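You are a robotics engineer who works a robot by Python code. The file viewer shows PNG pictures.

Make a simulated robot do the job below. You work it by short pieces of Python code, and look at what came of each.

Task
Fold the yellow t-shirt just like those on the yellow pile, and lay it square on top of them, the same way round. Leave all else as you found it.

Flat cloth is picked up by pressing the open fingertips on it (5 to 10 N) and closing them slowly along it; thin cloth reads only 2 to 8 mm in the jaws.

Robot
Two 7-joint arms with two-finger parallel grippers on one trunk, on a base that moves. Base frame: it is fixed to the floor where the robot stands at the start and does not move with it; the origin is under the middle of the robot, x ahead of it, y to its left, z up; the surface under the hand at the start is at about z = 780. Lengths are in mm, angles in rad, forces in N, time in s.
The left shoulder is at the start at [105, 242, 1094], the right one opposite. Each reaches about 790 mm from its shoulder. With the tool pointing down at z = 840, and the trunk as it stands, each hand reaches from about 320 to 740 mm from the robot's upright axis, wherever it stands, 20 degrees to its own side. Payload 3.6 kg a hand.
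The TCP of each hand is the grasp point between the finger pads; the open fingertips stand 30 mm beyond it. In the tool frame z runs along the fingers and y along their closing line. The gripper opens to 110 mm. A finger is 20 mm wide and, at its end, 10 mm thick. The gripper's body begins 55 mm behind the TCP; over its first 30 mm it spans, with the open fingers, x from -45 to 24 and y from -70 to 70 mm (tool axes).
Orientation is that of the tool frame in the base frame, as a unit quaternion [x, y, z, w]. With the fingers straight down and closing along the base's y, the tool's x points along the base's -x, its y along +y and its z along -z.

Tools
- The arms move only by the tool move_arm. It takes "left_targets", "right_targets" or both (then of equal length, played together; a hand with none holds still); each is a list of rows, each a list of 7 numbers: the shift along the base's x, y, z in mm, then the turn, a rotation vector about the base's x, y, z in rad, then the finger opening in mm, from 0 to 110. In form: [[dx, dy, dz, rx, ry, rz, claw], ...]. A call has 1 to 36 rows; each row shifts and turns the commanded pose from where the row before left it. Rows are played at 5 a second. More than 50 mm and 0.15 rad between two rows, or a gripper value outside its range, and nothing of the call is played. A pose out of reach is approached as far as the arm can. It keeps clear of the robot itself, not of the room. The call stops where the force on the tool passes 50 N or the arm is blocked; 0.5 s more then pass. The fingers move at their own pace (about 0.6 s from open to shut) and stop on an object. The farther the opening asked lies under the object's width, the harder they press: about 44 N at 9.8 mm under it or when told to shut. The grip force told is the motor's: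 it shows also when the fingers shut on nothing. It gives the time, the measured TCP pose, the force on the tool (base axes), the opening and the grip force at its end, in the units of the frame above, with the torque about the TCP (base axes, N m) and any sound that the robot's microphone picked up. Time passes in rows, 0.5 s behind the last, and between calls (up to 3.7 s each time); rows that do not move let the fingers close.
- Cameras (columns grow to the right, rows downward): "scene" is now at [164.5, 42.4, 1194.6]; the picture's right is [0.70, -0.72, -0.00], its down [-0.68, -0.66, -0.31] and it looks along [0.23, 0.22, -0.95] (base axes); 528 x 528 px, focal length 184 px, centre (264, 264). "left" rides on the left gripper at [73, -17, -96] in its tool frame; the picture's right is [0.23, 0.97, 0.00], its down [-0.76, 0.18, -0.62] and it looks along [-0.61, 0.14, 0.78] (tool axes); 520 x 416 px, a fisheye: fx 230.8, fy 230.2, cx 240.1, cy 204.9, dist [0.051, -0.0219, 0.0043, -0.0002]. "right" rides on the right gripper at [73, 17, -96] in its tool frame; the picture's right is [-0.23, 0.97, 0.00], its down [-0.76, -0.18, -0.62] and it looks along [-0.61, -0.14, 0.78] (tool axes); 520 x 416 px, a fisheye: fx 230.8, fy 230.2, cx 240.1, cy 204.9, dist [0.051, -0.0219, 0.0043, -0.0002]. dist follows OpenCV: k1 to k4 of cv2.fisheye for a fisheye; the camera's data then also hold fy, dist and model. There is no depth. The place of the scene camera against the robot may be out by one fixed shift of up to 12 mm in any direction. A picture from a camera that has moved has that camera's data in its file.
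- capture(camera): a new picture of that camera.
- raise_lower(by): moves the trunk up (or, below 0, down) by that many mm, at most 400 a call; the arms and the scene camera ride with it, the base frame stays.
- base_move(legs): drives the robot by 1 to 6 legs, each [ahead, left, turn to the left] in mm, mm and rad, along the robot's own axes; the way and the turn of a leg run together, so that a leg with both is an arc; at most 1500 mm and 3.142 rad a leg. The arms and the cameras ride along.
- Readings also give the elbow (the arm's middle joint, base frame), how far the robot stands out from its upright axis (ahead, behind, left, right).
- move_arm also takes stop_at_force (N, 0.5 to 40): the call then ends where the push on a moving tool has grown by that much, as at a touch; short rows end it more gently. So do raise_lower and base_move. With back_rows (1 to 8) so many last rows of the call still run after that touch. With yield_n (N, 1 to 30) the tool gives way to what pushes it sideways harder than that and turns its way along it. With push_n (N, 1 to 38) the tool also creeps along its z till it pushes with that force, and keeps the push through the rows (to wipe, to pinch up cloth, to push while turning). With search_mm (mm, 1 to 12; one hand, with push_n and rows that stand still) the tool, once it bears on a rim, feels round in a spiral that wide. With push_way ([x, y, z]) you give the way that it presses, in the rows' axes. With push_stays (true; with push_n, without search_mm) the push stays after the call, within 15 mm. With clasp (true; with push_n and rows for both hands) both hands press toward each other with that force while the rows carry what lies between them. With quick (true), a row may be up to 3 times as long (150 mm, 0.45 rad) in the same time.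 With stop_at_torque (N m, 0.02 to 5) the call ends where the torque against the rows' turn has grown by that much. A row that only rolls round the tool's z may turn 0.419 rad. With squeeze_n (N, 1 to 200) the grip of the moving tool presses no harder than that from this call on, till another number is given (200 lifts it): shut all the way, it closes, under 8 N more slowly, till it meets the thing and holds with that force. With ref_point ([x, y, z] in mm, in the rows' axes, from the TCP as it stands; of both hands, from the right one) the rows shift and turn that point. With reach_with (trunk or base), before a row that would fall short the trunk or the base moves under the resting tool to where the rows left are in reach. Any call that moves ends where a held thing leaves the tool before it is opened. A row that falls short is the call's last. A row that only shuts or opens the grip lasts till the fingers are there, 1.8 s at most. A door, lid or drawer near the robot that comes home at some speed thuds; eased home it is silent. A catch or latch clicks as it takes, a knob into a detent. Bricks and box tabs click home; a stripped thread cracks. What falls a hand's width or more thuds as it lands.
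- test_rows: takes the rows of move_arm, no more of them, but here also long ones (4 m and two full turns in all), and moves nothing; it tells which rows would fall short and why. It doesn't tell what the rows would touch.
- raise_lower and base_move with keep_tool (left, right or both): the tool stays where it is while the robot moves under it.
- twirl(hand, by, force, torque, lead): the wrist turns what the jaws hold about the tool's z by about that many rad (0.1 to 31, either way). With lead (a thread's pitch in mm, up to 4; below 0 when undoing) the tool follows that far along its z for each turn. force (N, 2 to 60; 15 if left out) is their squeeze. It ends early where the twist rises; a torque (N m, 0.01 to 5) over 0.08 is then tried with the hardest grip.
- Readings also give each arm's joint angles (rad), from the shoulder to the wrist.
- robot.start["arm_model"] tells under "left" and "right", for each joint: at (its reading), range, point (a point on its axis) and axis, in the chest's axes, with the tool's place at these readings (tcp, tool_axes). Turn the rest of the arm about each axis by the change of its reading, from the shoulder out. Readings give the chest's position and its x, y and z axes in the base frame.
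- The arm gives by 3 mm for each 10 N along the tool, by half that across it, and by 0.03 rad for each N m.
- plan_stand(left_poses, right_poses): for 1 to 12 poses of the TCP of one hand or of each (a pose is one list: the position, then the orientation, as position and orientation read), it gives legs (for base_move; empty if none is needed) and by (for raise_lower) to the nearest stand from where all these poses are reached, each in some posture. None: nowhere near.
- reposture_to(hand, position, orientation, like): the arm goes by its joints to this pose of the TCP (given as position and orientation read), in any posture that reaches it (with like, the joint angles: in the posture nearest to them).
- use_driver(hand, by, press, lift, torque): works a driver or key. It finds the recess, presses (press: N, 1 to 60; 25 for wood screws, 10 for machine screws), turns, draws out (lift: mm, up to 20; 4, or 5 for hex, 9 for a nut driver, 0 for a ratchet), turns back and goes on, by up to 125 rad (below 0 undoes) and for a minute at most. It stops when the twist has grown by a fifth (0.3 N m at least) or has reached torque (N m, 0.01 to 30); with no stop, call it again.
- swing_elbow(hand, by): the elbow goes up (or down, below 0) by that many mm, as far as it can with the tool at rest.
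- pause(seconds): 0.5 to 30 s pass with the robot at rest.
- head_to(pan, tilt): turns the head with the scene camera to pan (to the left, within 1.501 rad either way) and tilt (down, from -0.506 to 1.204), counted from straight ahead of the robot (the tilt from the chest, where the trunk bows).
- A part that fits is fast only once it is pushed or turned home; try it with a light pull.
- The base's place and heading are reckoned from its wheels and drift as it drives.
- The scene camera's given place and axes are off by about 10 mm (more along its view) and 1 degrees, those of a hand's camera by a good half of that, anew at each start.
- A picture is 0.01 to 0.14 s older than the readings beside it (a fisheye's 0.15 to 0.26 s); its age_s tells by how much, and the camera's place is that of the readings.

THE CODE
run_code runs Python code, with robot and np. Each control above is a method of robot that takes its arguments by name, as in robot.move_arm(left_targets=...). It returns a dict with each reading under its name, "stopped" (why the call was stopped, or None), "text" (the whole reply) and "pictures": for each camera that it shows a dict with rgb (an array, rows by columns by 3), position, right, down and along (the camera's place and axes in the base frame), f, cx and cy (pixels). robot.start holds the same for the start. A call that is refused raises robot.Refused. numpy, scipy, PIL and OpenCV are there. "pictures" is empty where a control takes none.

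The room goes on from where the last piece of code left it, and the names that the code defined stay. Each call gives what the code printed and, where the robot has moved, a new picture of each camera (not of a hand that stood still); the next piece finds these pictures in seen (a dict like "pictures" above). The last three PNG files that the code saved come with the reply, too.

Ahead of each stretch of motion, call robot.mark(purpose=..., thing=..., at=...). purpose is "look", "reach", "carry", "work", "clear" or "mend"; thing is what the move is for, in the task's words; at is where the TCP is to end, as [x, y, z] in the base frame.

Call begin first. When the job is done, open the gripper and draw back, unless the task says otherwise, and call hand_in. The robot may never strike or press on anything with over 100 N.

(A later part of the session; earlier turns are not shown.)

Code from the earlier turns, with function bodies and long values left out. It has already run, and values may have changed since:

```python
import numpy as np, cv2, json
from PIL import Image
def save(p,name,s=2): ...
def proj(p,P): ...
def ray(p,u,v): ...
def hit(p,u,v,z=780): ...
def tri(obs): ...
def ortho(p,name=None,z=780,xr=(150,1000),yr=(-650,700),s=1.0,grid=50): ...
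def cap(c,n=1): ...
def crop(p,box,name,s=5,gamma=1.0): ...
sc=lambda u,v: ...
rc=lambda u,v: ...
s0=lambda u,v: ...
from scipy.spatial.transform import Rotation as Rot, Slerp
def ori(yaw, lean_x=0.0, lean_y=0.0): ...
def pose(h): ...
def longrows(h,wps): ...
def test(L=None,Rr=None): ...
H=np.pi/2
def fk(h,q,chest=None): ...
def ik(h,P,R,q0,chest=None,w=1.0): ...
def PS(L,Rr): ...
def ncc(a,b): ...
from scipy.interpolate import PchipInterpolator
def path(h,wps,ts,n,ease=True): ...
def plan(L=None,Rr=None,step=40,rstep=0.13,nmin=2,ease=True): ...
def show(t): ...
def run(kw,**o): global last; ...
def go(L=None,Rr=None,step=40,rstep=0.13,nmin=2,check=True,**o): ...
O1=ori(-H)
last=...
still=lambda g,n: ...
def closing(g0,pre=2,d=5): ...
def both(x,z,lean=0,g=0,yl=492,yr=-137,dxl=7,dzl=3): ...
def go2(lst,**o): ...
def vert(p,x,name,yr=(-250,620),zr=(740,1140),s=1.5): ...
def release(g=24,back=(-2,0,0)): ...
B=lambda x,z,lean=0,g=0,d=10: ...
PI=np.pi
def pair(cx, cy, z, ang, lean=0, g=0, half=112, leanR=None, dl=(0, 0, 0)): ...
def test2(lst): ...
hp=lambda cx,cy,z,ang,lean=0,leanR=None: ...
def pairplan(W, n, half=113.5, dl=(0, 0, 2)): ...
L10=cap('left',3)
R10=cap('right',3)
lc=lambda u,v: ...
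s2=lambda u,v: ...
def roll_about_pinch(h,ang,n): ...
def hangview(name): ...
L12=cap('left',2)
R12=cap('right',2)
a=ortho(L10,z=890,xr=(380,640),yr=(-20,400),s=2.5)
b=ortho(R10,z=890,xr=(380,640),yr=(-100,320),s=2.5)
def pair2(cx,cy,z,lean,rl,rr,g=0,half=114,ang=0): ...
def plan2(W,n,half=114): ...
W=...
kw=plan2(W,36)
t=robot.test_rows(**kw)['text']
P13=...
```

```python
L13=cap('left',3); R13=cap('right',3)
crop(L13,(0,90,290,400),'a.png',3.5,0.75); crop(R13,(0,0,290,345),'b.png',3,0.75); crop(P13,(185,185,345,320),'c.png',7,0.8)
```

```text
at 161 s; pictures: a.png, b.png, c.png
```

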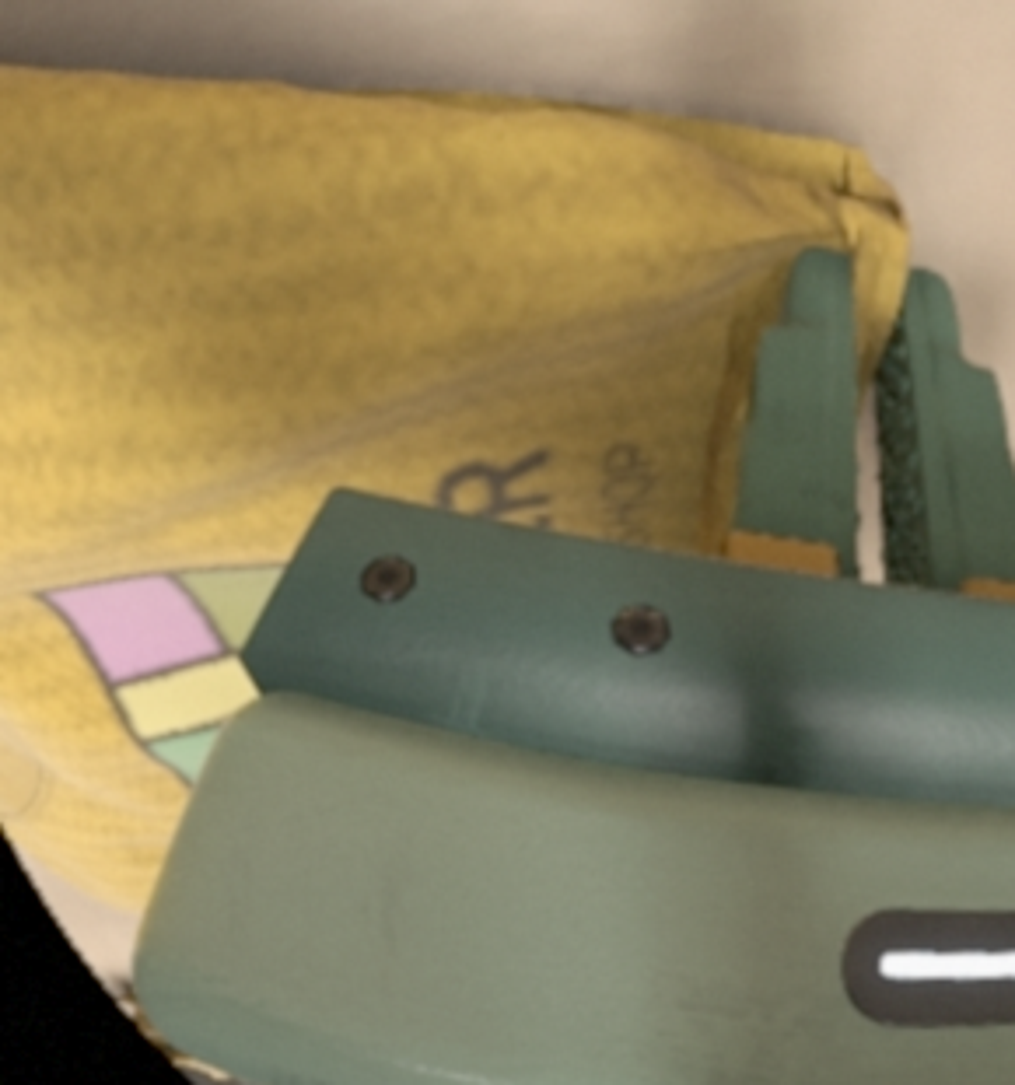

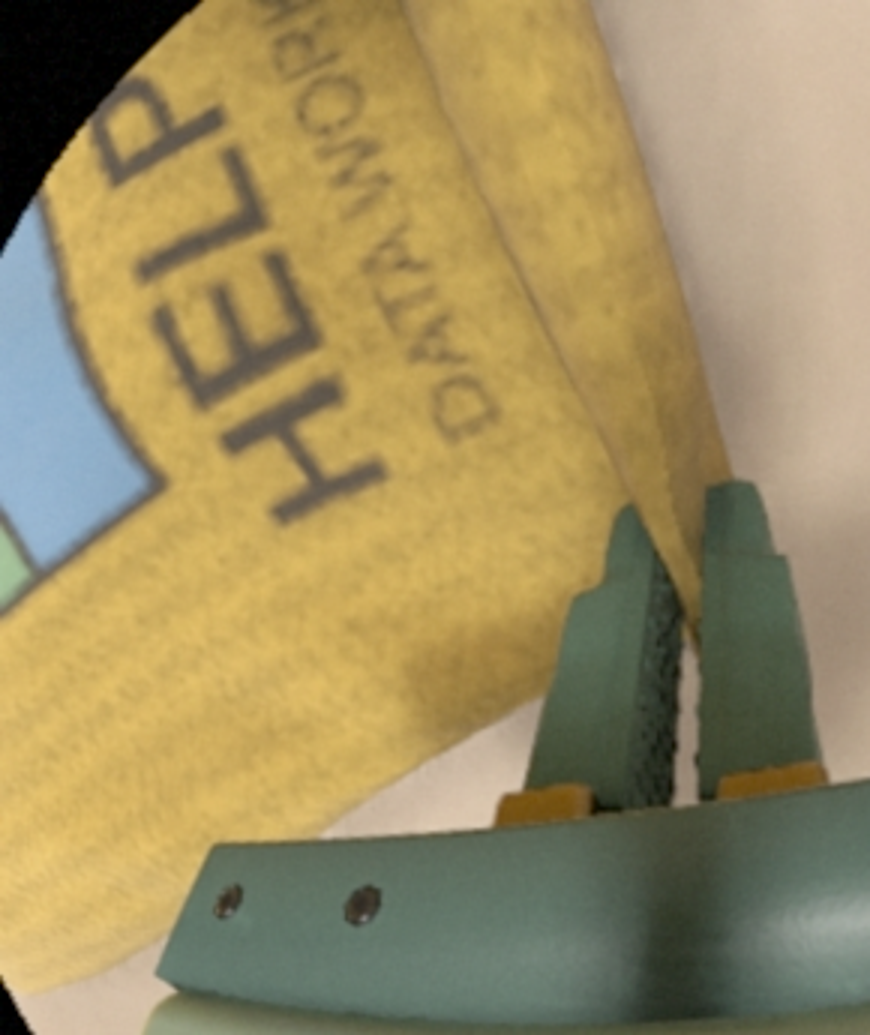

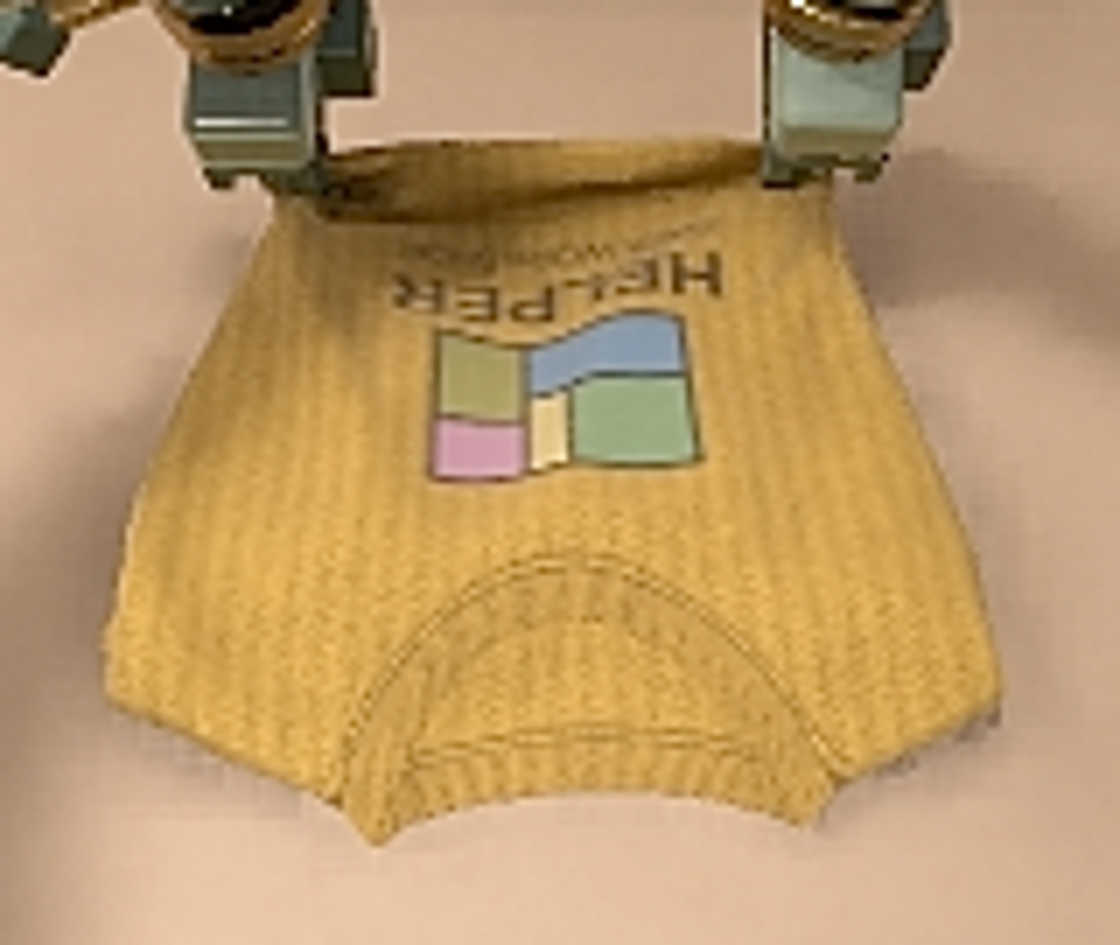

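```python
rows=[[8,0,0,0,0,0,0],[10,0,-1,0,0,0,0],[0,0,0,0,0,0,28],[0,0,12,0,0,0,28],[-4,0,20,0,0,0,28],[-12,0,20,0,0,0,28]]
kw=dict(left_targets=rows,right_targets=rows); t=robot.test_rows(**kw)['text']; print(t)
if 'every row' in t:
    robot.mark(purpose="clear",thing="yellow t-shirt",at=[724,294,892])
    run(kw)
    P14=cap('scene',3)
    robot.mark(purpose="reach",thing="yellow t-shirt, shoulders",at=[440,274,880])
    go([((600,290,915),ori(-H,-0.2),45),((435,276,880),O1,60)],[((600,62,915),ori(-H,-0.2),45),((430,56,880),O1,60)],step=35)
    P15=cap('scene',3); L15=cap('left',3); R15=cap('right',3)
    ortho(P14,'a.png',z=792,xr=(340,840),yr=(-70,430),s=2,grid=20)
    a=ortho(L15,z=790,xr=(360,620),yr=(130,400),s=3,grid=20); b=ortho(R15,z=790,xr=(360,620),yr=(-70,200),s=3,grid=20)
    Image.fromarray(np.hstack([a,b])).save('b.png')
```

```text
every row is in reach
t 168.0 stopped: None
left [724.2, 294.6, 892.1] F [-0.6, -0.1, -0.6] open 27.8 grip 0.2 q [1.787, 0.246, -1.616, 0.979, 1.712, -1.447, -0.361]
right [723.9, 66.9, 890.8] F [0.3, 0.2, 0.6] open 28.5 grip 0.1 q [1.829, 0.215, -1.714, 0.956, -2.161, 1.393, -1.154]
  * left joints allow a turn about the tool's z of: [2.618, -3.316]
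  * right joints allow a turn about the tool's z of: [4.363, -1.92]
t 170.2 stopped: None
left [435.0, 275.6, 880.4] F [-0.2, 0.4, 0.1] open 59.9 grip 0.1 q [1.934, 0.548, -1.78, 2.068, 2.093, -1.669, 0.442]
right [429.8, 55.6, 879.9] F [0.0, -0.1, 0.1] open 58.5 grip 0.0 q [1.876, 0.635, -1.721, 2.119, -2.122, 1.738, -0.635]
  * left joints allow a turn about the tool's z of: [4.014, -3.142]
  * right joints allow a turn about the tool's z of: [4.189, -2.443]
at 170 s; pictures: scene, right, left, a.png, b.png
```

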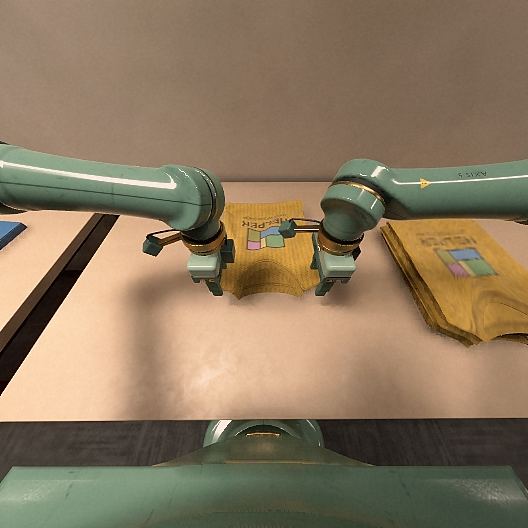

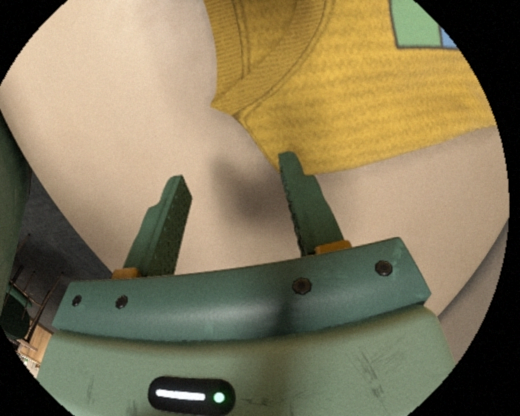

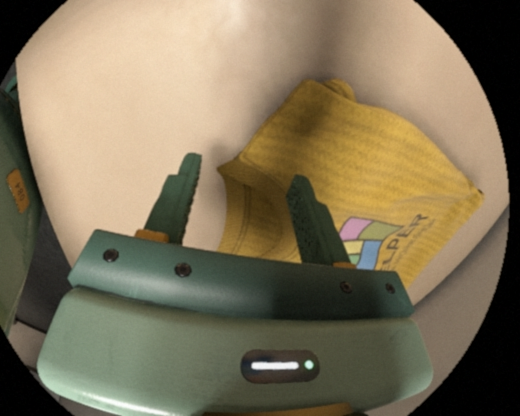

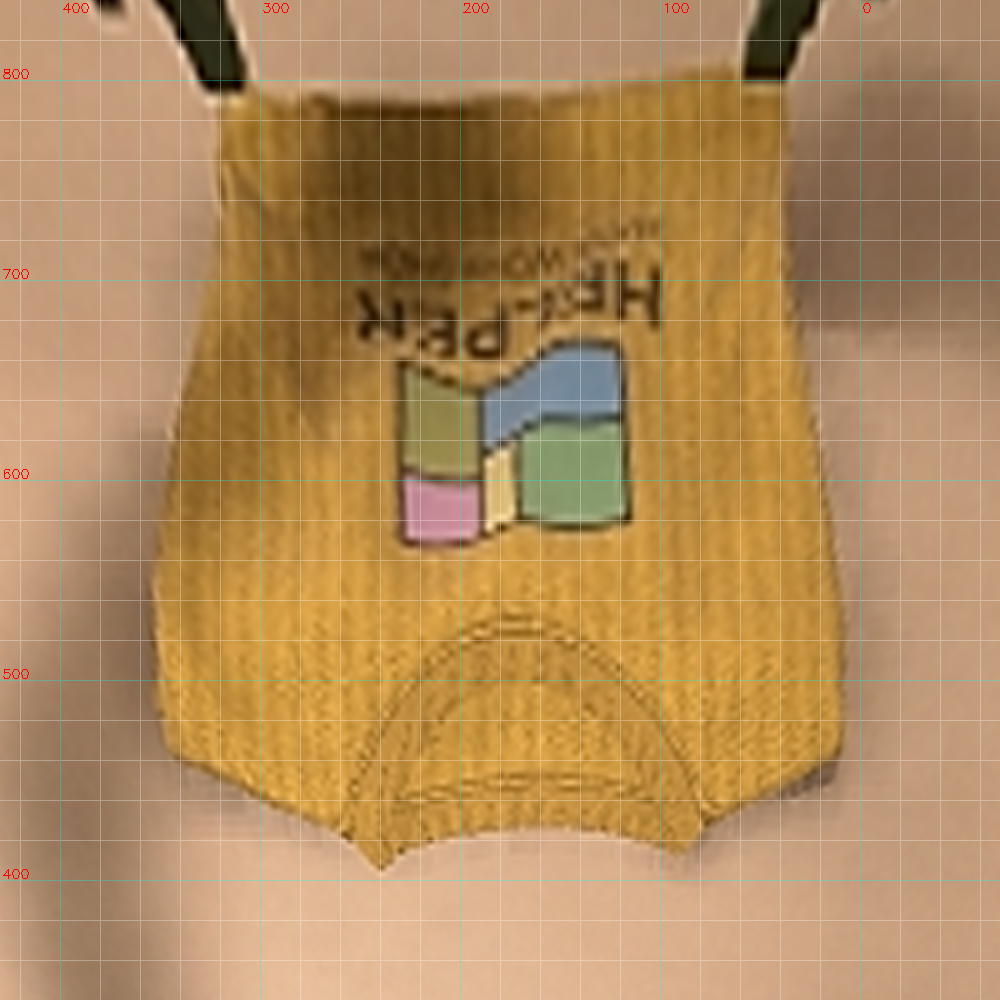

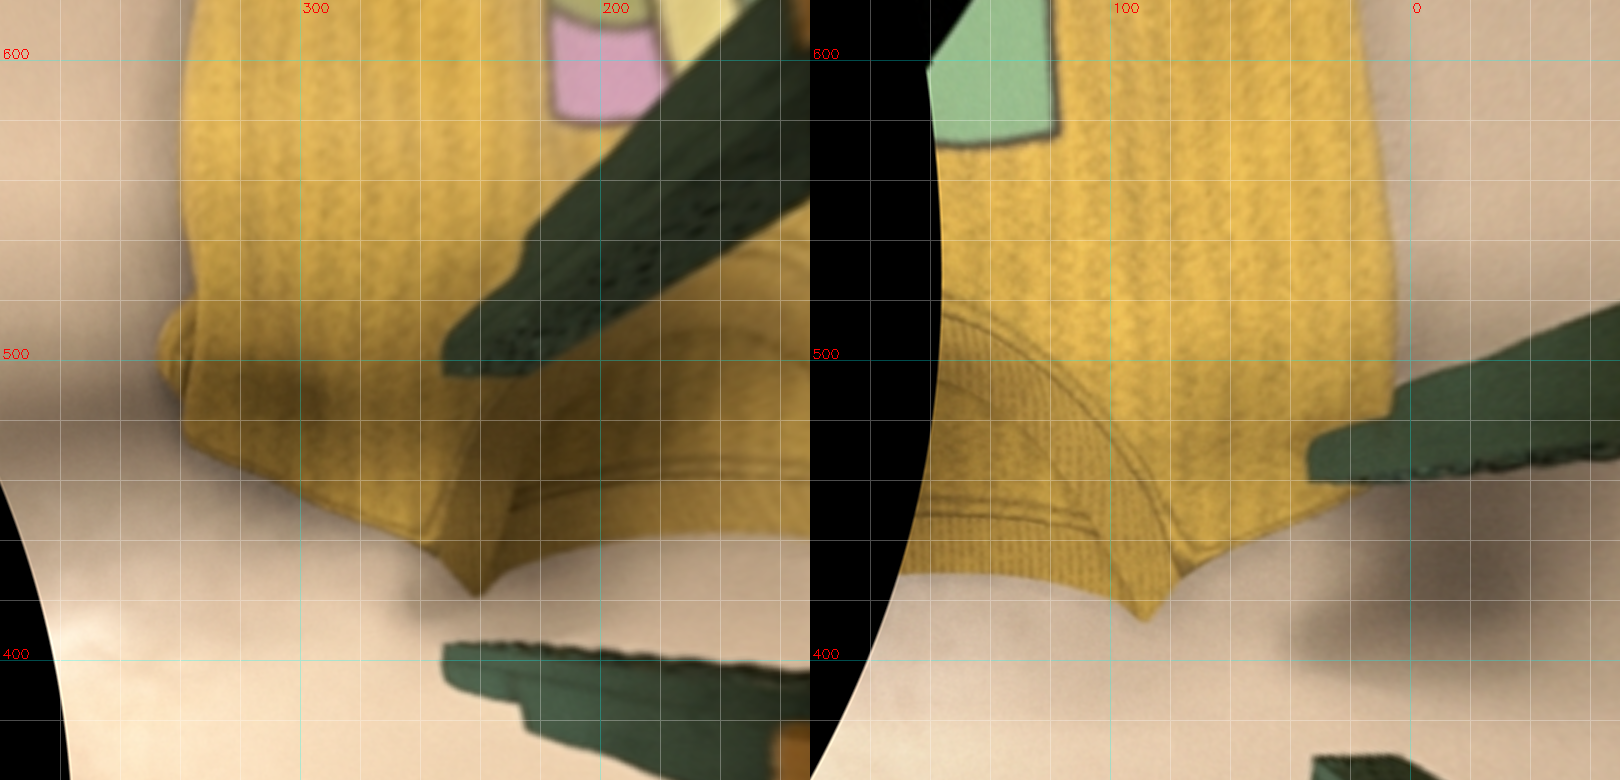

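```python
def OL(lean=0,roll=0.03): return Rot.from_rotvec([-roll,0,0])*ori(0,lean)
def OR(lean=0,roll=0.03): return Rot.from_rotvec([roll,0,0])*ori(-PI,lean)
def sh(x,z,lean=0,roll=0.03,half=86,cy=169,g=0): return ((x+3.5,cy+half,z+1),OL(lean,roll),g),((x-3.5,cy-half,z),OR(lean,roll),g)
seq=[sh(463,850,0,0.03,103),sh(463,817,0,0.03,103),sh(463,817),sh(480,880,0,0.1),sh(560,1000,-0.1,0.15),sh(640,1120,-0.3,0.15),sh(670,1215,-0.45,0.15,86,177),sh(670,1170,-0.4,0.15,86,177),sh(500,1000,-0.1,0.15,86,177),sh(355,872,0,0.03,86,177),sh(355,872,0,0.03,103,177),sh(340,950,0,0.1,140,177)]
print(test2(seq))
```

```text
every row is in reach
at 170 s; pictures: scene
```

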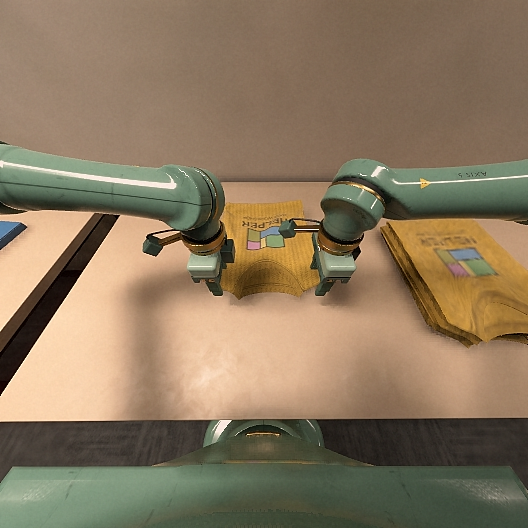

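```python
robot.mark(purpose="reach",thing="yellow t-shirt, shoulders",at=[467,272,845])
go([((467,272,846),OL(),42)],[((461,66,845),OR(),42)],step=20)
L16=cap('left',4); R16=cap('right',3)
print(last['left_moment'],last['right_moment'])
crop(L16,(30,40,430,290),'a.png',3.5,0.8)
a=ortho(L16,z=790,xr=(380,600),yr=(130,400),s=3,grid=20); b=ortho(R16,z=790,xr=(380,600),yr=(-70,200),s=3,grid=20)
Image.fromarray(np.hstack([a,b])).save('b.png')
```

```text
t 174.3 stopped: None
left [466.8, 271.6, 844.7] F [-0.4, 0.3, -0.1] open 41.8 grip 0.0 q [2.018, 0.473, -2.007, 1.922, 2.035, -1.368, 1.78]
right [461.0, 65.7, 845.4] F [-0.2, 0.0, 0.1] open 43.3 grip 0.0 q [1.616, 0.595, -1.529, 1.97, -2.337, 1.871, 0.775]
  * left joints allow a turn about the tool's z of: [5.061, -1.571]
  * right joints allow a turn about the tool's z of: [2.618, -4.014]
[-0.03, -0.04, 0.0] [0.01, -0.02, 0.0]
at 174 s; pictures: scene, right, left, a.png, b.png
```

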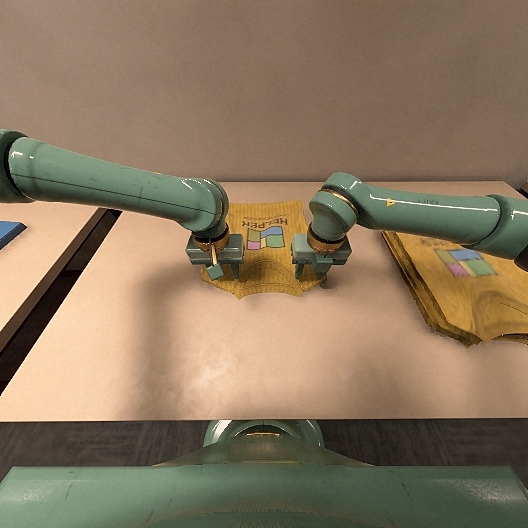

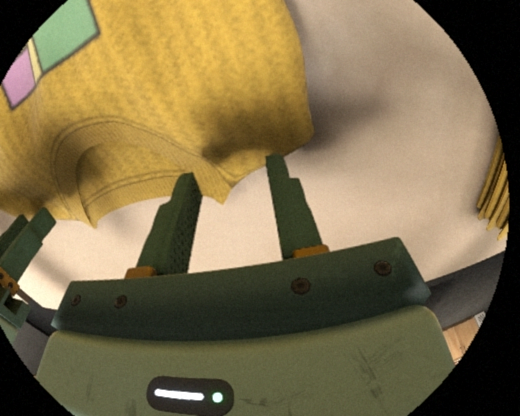

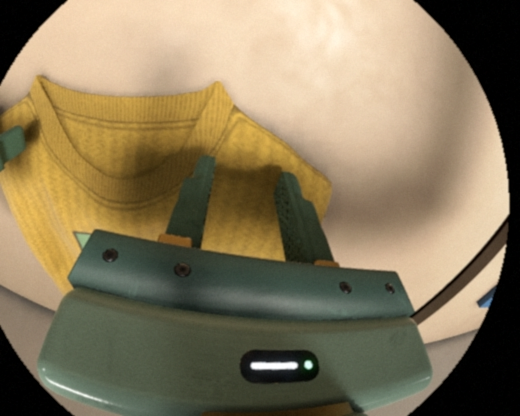

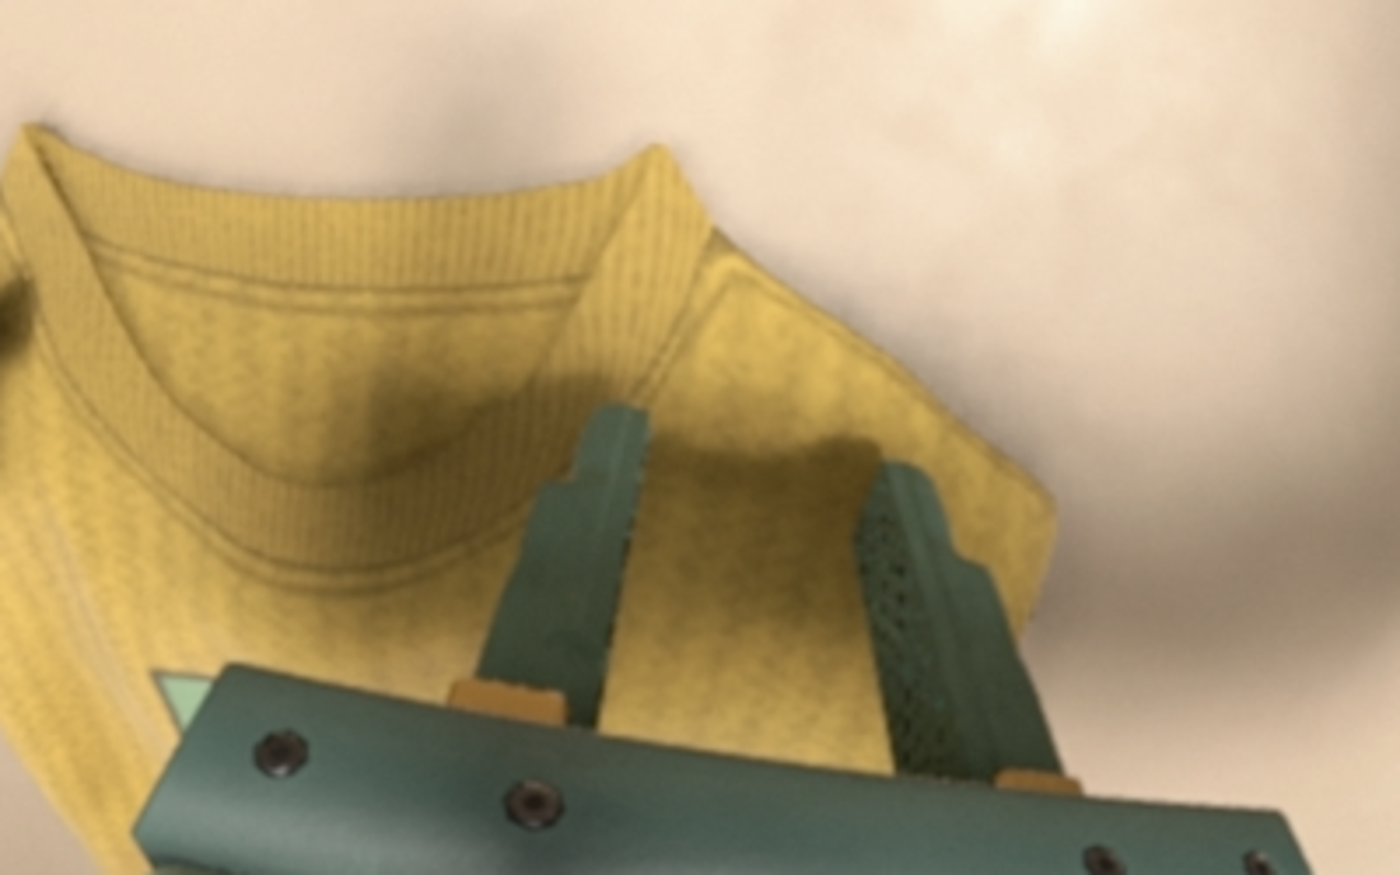

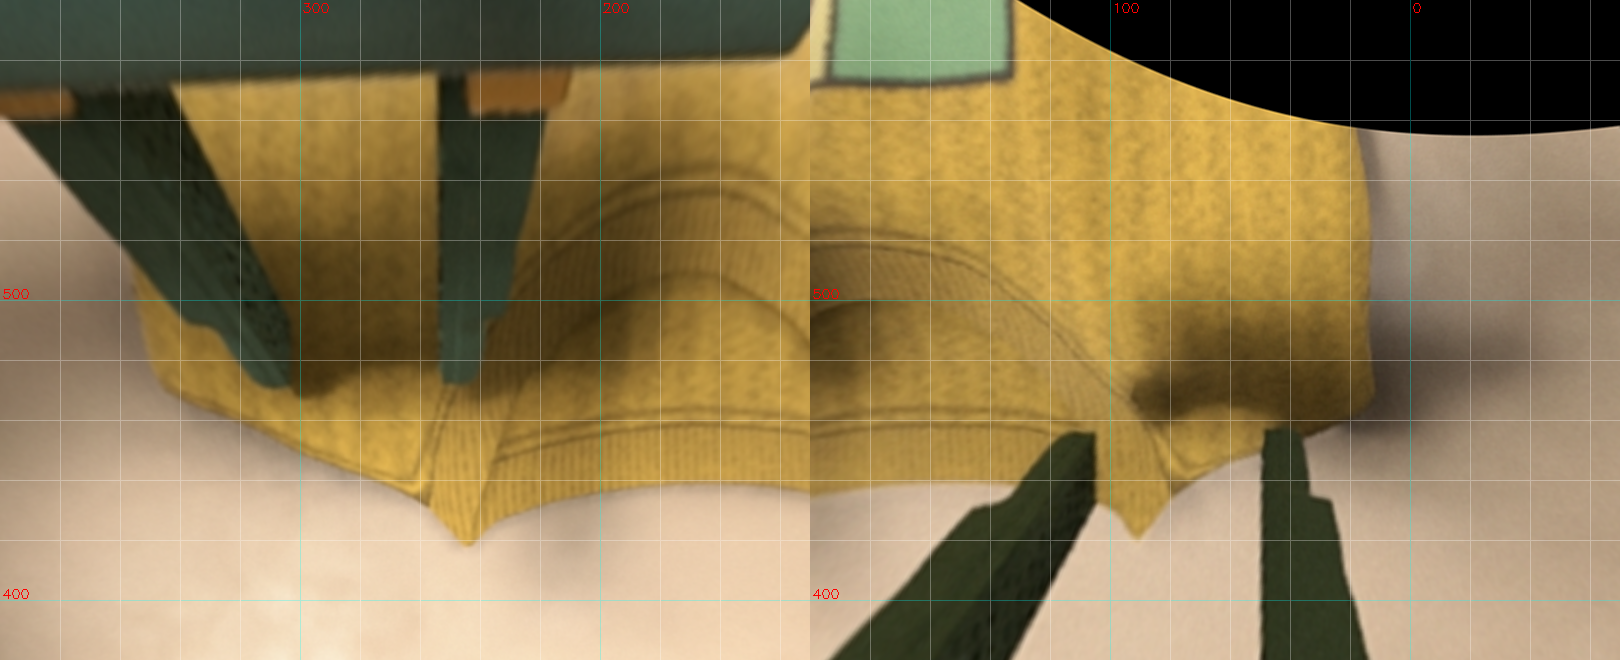

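```python
robot.mark(purpose="reach",thing="yellow t-shirt, shoulders",at=[469,272,817])
go([((469,272,825),OL(),42)],[((465,66,823),OR(),42)],step=15,nmin=3)
run(dict(left_targets=still(42,7),right_targets=still(42,7)),push_n=8)
print(last['left_moment'],last['right_moment'])
```

```text
t 175.7 stopped: None
left [468.5, 272.2, 825.6] F [-0.6, 0.4, -0.1] open 41.8 grip 0.1 q [1.976, 0.468, -2.021, 1.908, 1.974, -1.34, 1.78]
right [465.5, 66.4, 822.3] F [0.0, -0.1, 0.3] open 42.5 grip 0.2 q [1.571, 0.59, -1.545, 1.934, -2.36, 1.824, 0.771]
  * left joints allow a turn about the tool's z of: [5.061, -1.571]
  * right joints allow a turn about the tool's z of: [2.618, -4.014]
t 177.3 stopped: None
left [468.8, 272.3, 813.8] F [0.9, 0.6, 8.2] open 41.8 grip 0.0 q [1.95, 0.459, -2.03, 1.894, 1.939, -1.328, 1.782]
right [464.7, 66.8, 810.9] F [0.7, 0.2, 7.7] open 42.2 grip 0.1 q [1.548, 0.583, -1.557, 1.922, -2.381, 1.803, 0.78]
  * left joints allow a turn about the tool's z of: [5.061, -1.571]
  * right joints allow a turn about the tool's z of: [2.618, -4.014]
[0.12, -0.11, -0.02] [-0.14, -0.1, 0.01]
at 177 s; pictures: scene, right, left
```

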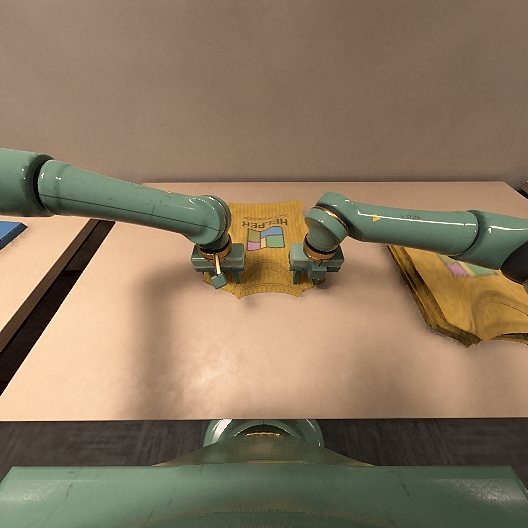

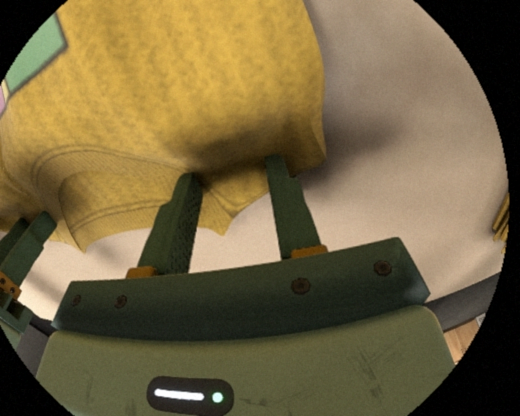

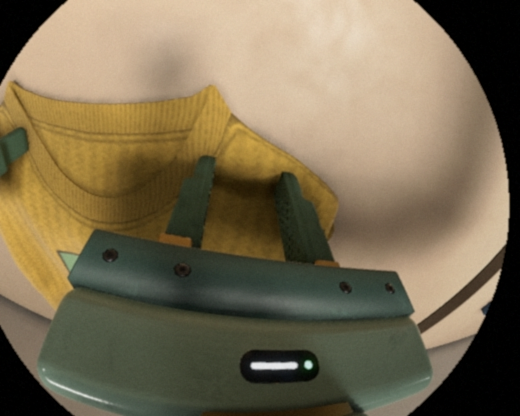

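```python
robot.mark(purpose="work",thing="yellow t-shirt, pinch shoulders",at=[469,256,814])
gs=(36,30,24,18,12,0,0); dy=(2.7,2.7,2.7,2.7,2.7,3.5,0)
run(dict(left_targets=[[0,-d,0,0,0,0,g] for d,g in zip(dy,gs)],right_targets=[[0,d,0,0,0,0,g] for d,g in zip(dy,gs)]),push_n=8)
```

```text
t 179.2 stopped: None
left [468.4, 255.3, 813.4] F [0.0, 2.0, 9.2] open 4.4 grip 5.4 q [1.944, 0.408, -2.021, 1.868, 1.946, -1.328, 1.805]
right [465.1, 84.2, 810.4] F [0.8, -1.3, 6.3] open 4.4 grip 10.1 q [1.548, 0.532, -1.557, 1.899, -2.388, 1.808, 0.801]
  * left joints allow a turn about the tool's z of: [5.061, -1.571]
  * right joints allow a turn about the tool's z of: [2.443, -4.014]
at 179 s; pictures: scene, right, left
```

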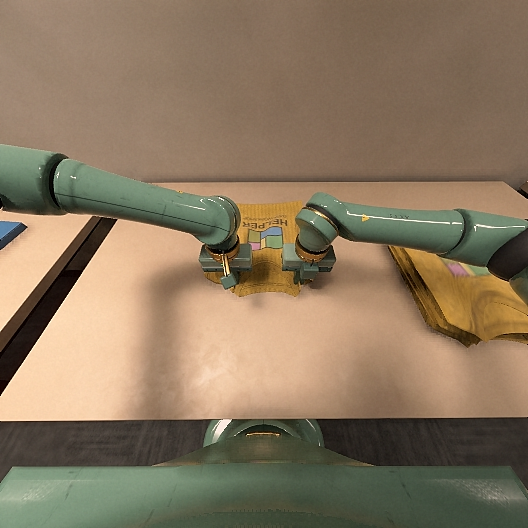

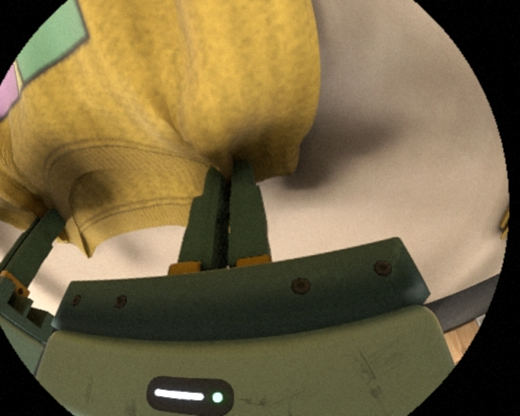

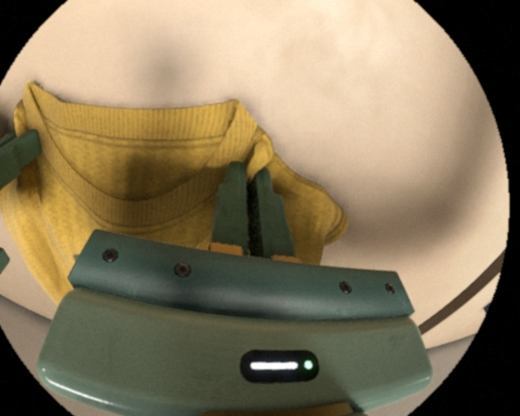

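```python
robot.mark(purpose="mend",thing="yellow t-shirt, let the shoulder flaps fall in",at=[603,256,985])
run(dict(left_targets=still(0,1),right_targets=still(0,1)))
go2([sh(475,840,0,0.05,86,169.5),sh(520,900,0,0.1,86,169.5),sh(600,985,-0.05,0.12,86,169.5)],step=18)
P17=cap('scene',3); crop(P17,(165,130,365,320),'a.png',6,0.7)
```

```text
t 179.5 stopped: None
left [468.4, 255.3, 813.5] F [0.1, 1.7, 8.4] open 4.4 grip 5.5 q [1.944, 0.408, -2.021, 1.868, 1.946, -1.326, 1.805]
right [465.2, 84.2, 810.4] F [0.6, -1.6, 6.5] open 4.4 grip 10.3 q [1.548, 0.532, -1.557, 1.899, -2.389, 1.808, 0.803]
  * left joints allow a turn about the tool's z of: [5.061, -1.571]
  * right joints allow a turn about the tool's z of: [2.443, -4.014]
t 183.1 stopped: None
left [604.0, 254.8, 983.2] F [-0.8, 0.5, -0.4] open 3.3 grip 44.0 q [2.122, 0.325, -1.819, 1.293, 2.433, -1.669, 1.428]
right [596.9, 83.9, 982.2] F [0.0, 0.2, 0.1] open 4.4 grip 9.4 q [1.902, 0.391, -1.459, 1.354, -2.129, 1.962, 0.337]
  * left joints allow a turn about the tool's z of: [5.061, -1.92]
  * right joints allow a turn about the tool's z of: [2.967, -3.316]
at 184 s; pictures: scene, right, left, a.png
```

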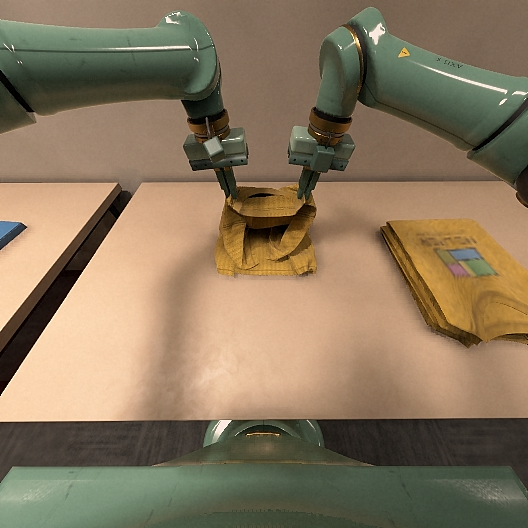

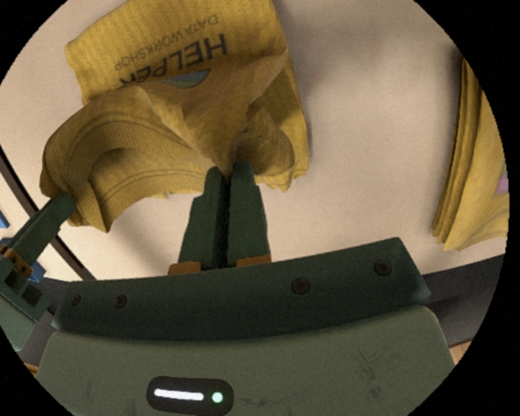

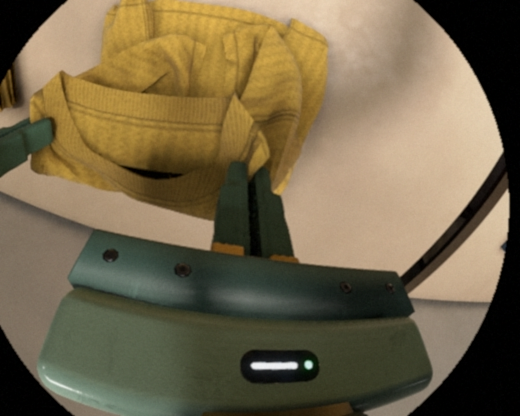

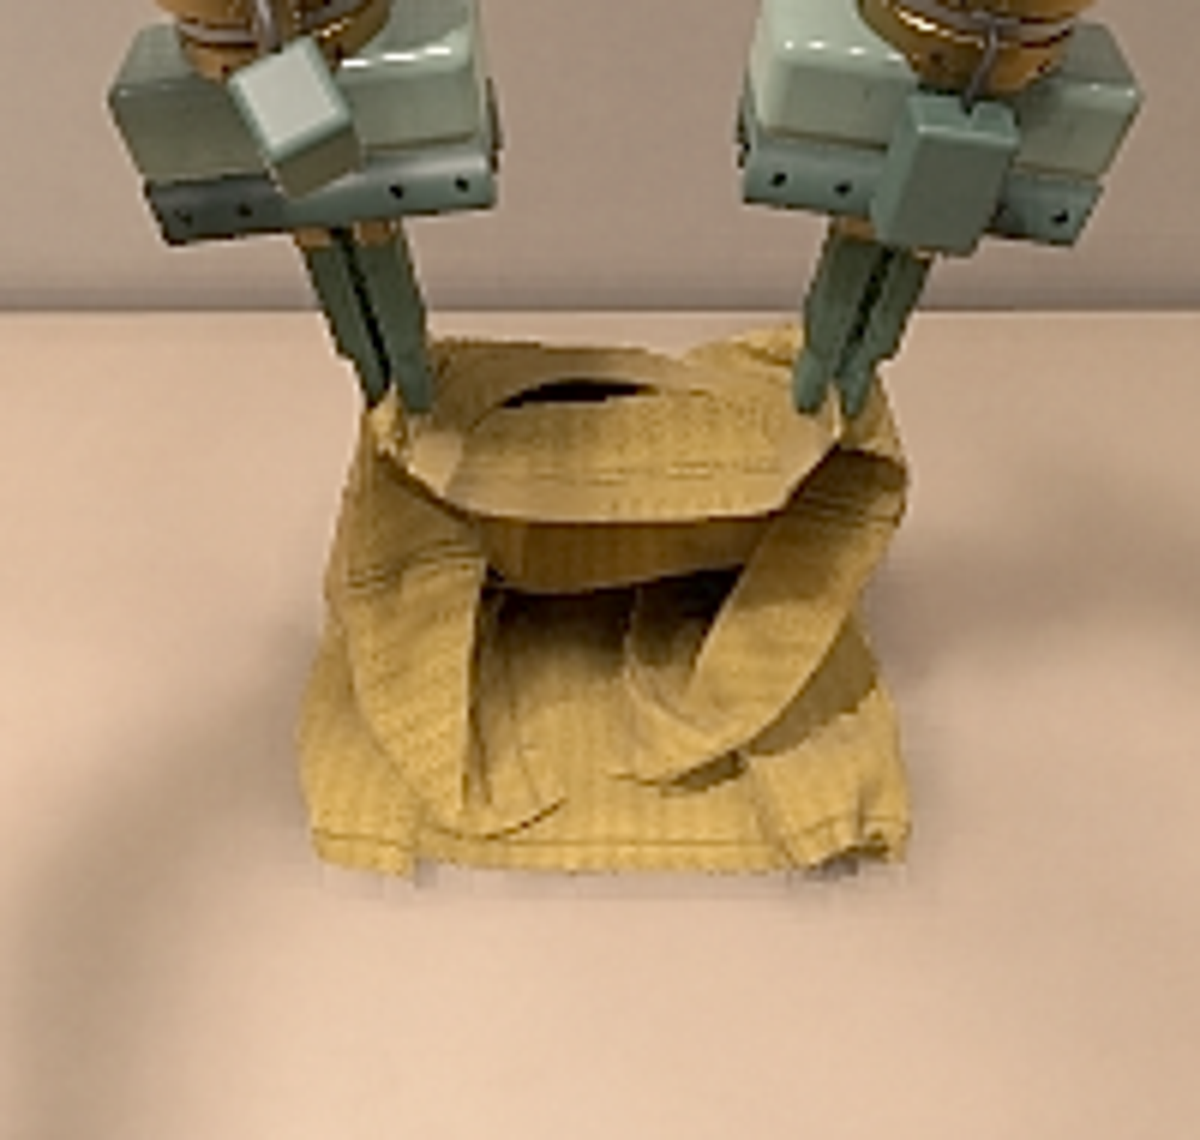

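```python
L17=cap('left',3); R17=cap('right',3)
a=ortho(P17,z=787,xr=(420,820),yr=(-20,380),s=2,grid=20); b=ortho(L17,z=787,xr=(420,820),yr=(-20,380),s=2,grid=20)
Image.fromarray(np.hstack([a,b])).save('a.png')
crop(L17,(20,0,350,240),'b.png',4,0.75); crop(R17,(30,0,330,240),'c.png',4,0.75)
```

```text
at 184 s; pictures: a.png, b.png, c.png
```

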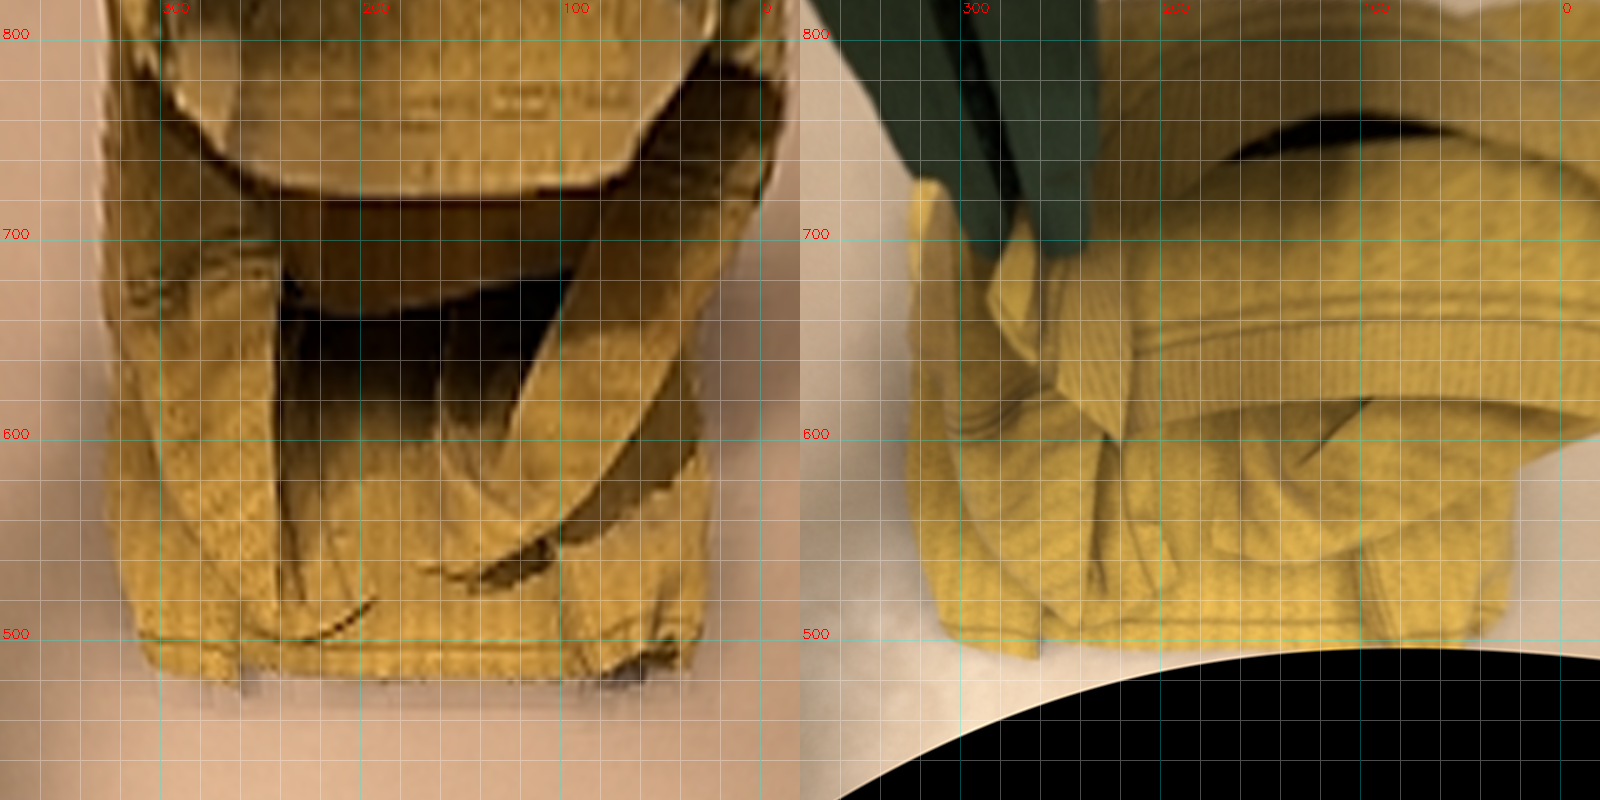

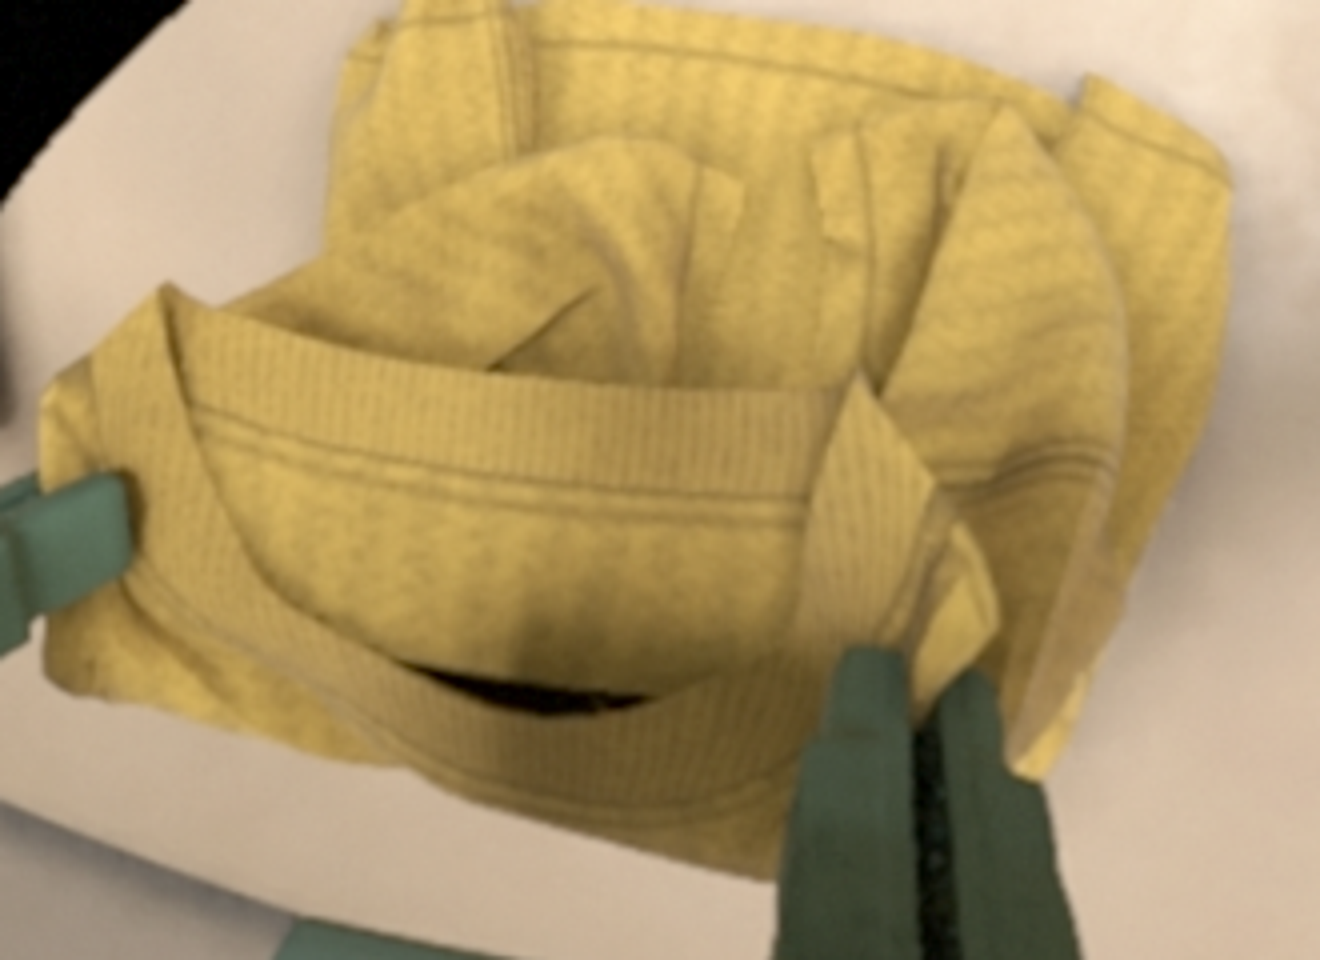

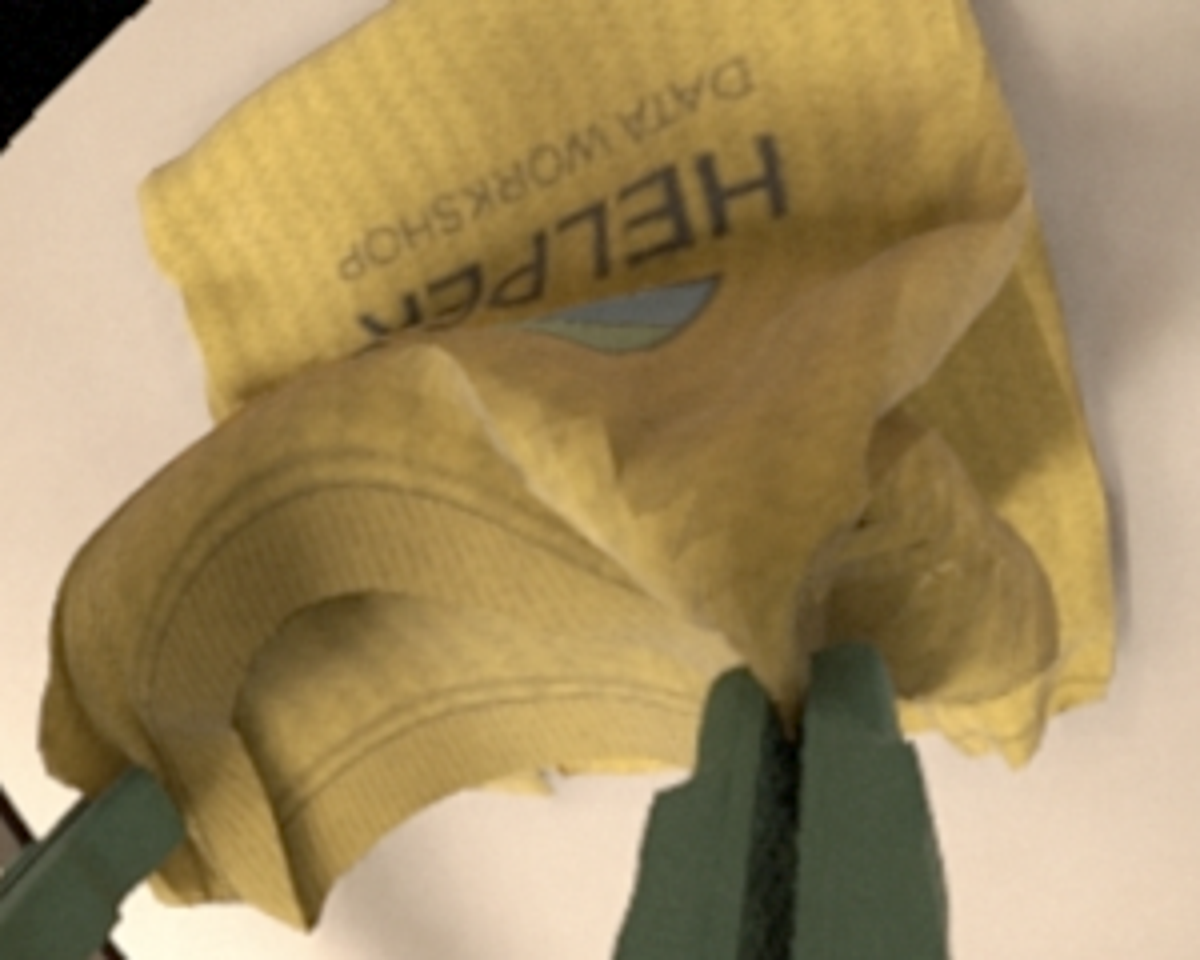

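```python
robot.mark(purpose="mend",thing="yellow t-shirt, let the shoulder flaps fall in",at=[728,259,1075])
go2([sh(670,1035,-0.2,0.12,86,171),sh(725,1075,-0.4,0.12,87,173)],step=15)
P18=cap('scene',3); crop(P18,(175,120,355,300),'a.png',6,0.65)
L18=cap('left',3); R18=cap('right',3)
crop(L18,(20,0,350,240),'b.png',4,0.7); crop(R18,(30,0,330,240),'c.png',4,0.7)
```

```text
t 186.4 stopped: None
left [728.4, 260.7, 1075.5] F [-0.5, 0.2, -1.2] open 3.3 grip 44.8 q [2.138, 0.089, -1.714, 0.681, 2.215, -1.616, 1.105]
right [721.7, 84.6, 1075.1] F [-0.4, 0.2, 0.0] open 4.4 grip 9.5 q [2.049, 0.145, -1.452, 0.775, -2.201, 1.749, 0.124]
  * left joints allow a turn about the tool's z of: [4.189, -2.094]
  * right joints allow a turn about the tool's z of: [2.967, -3.142]
at 188 s; pictures: scene, right, left, a.png, b.png, c.png
```

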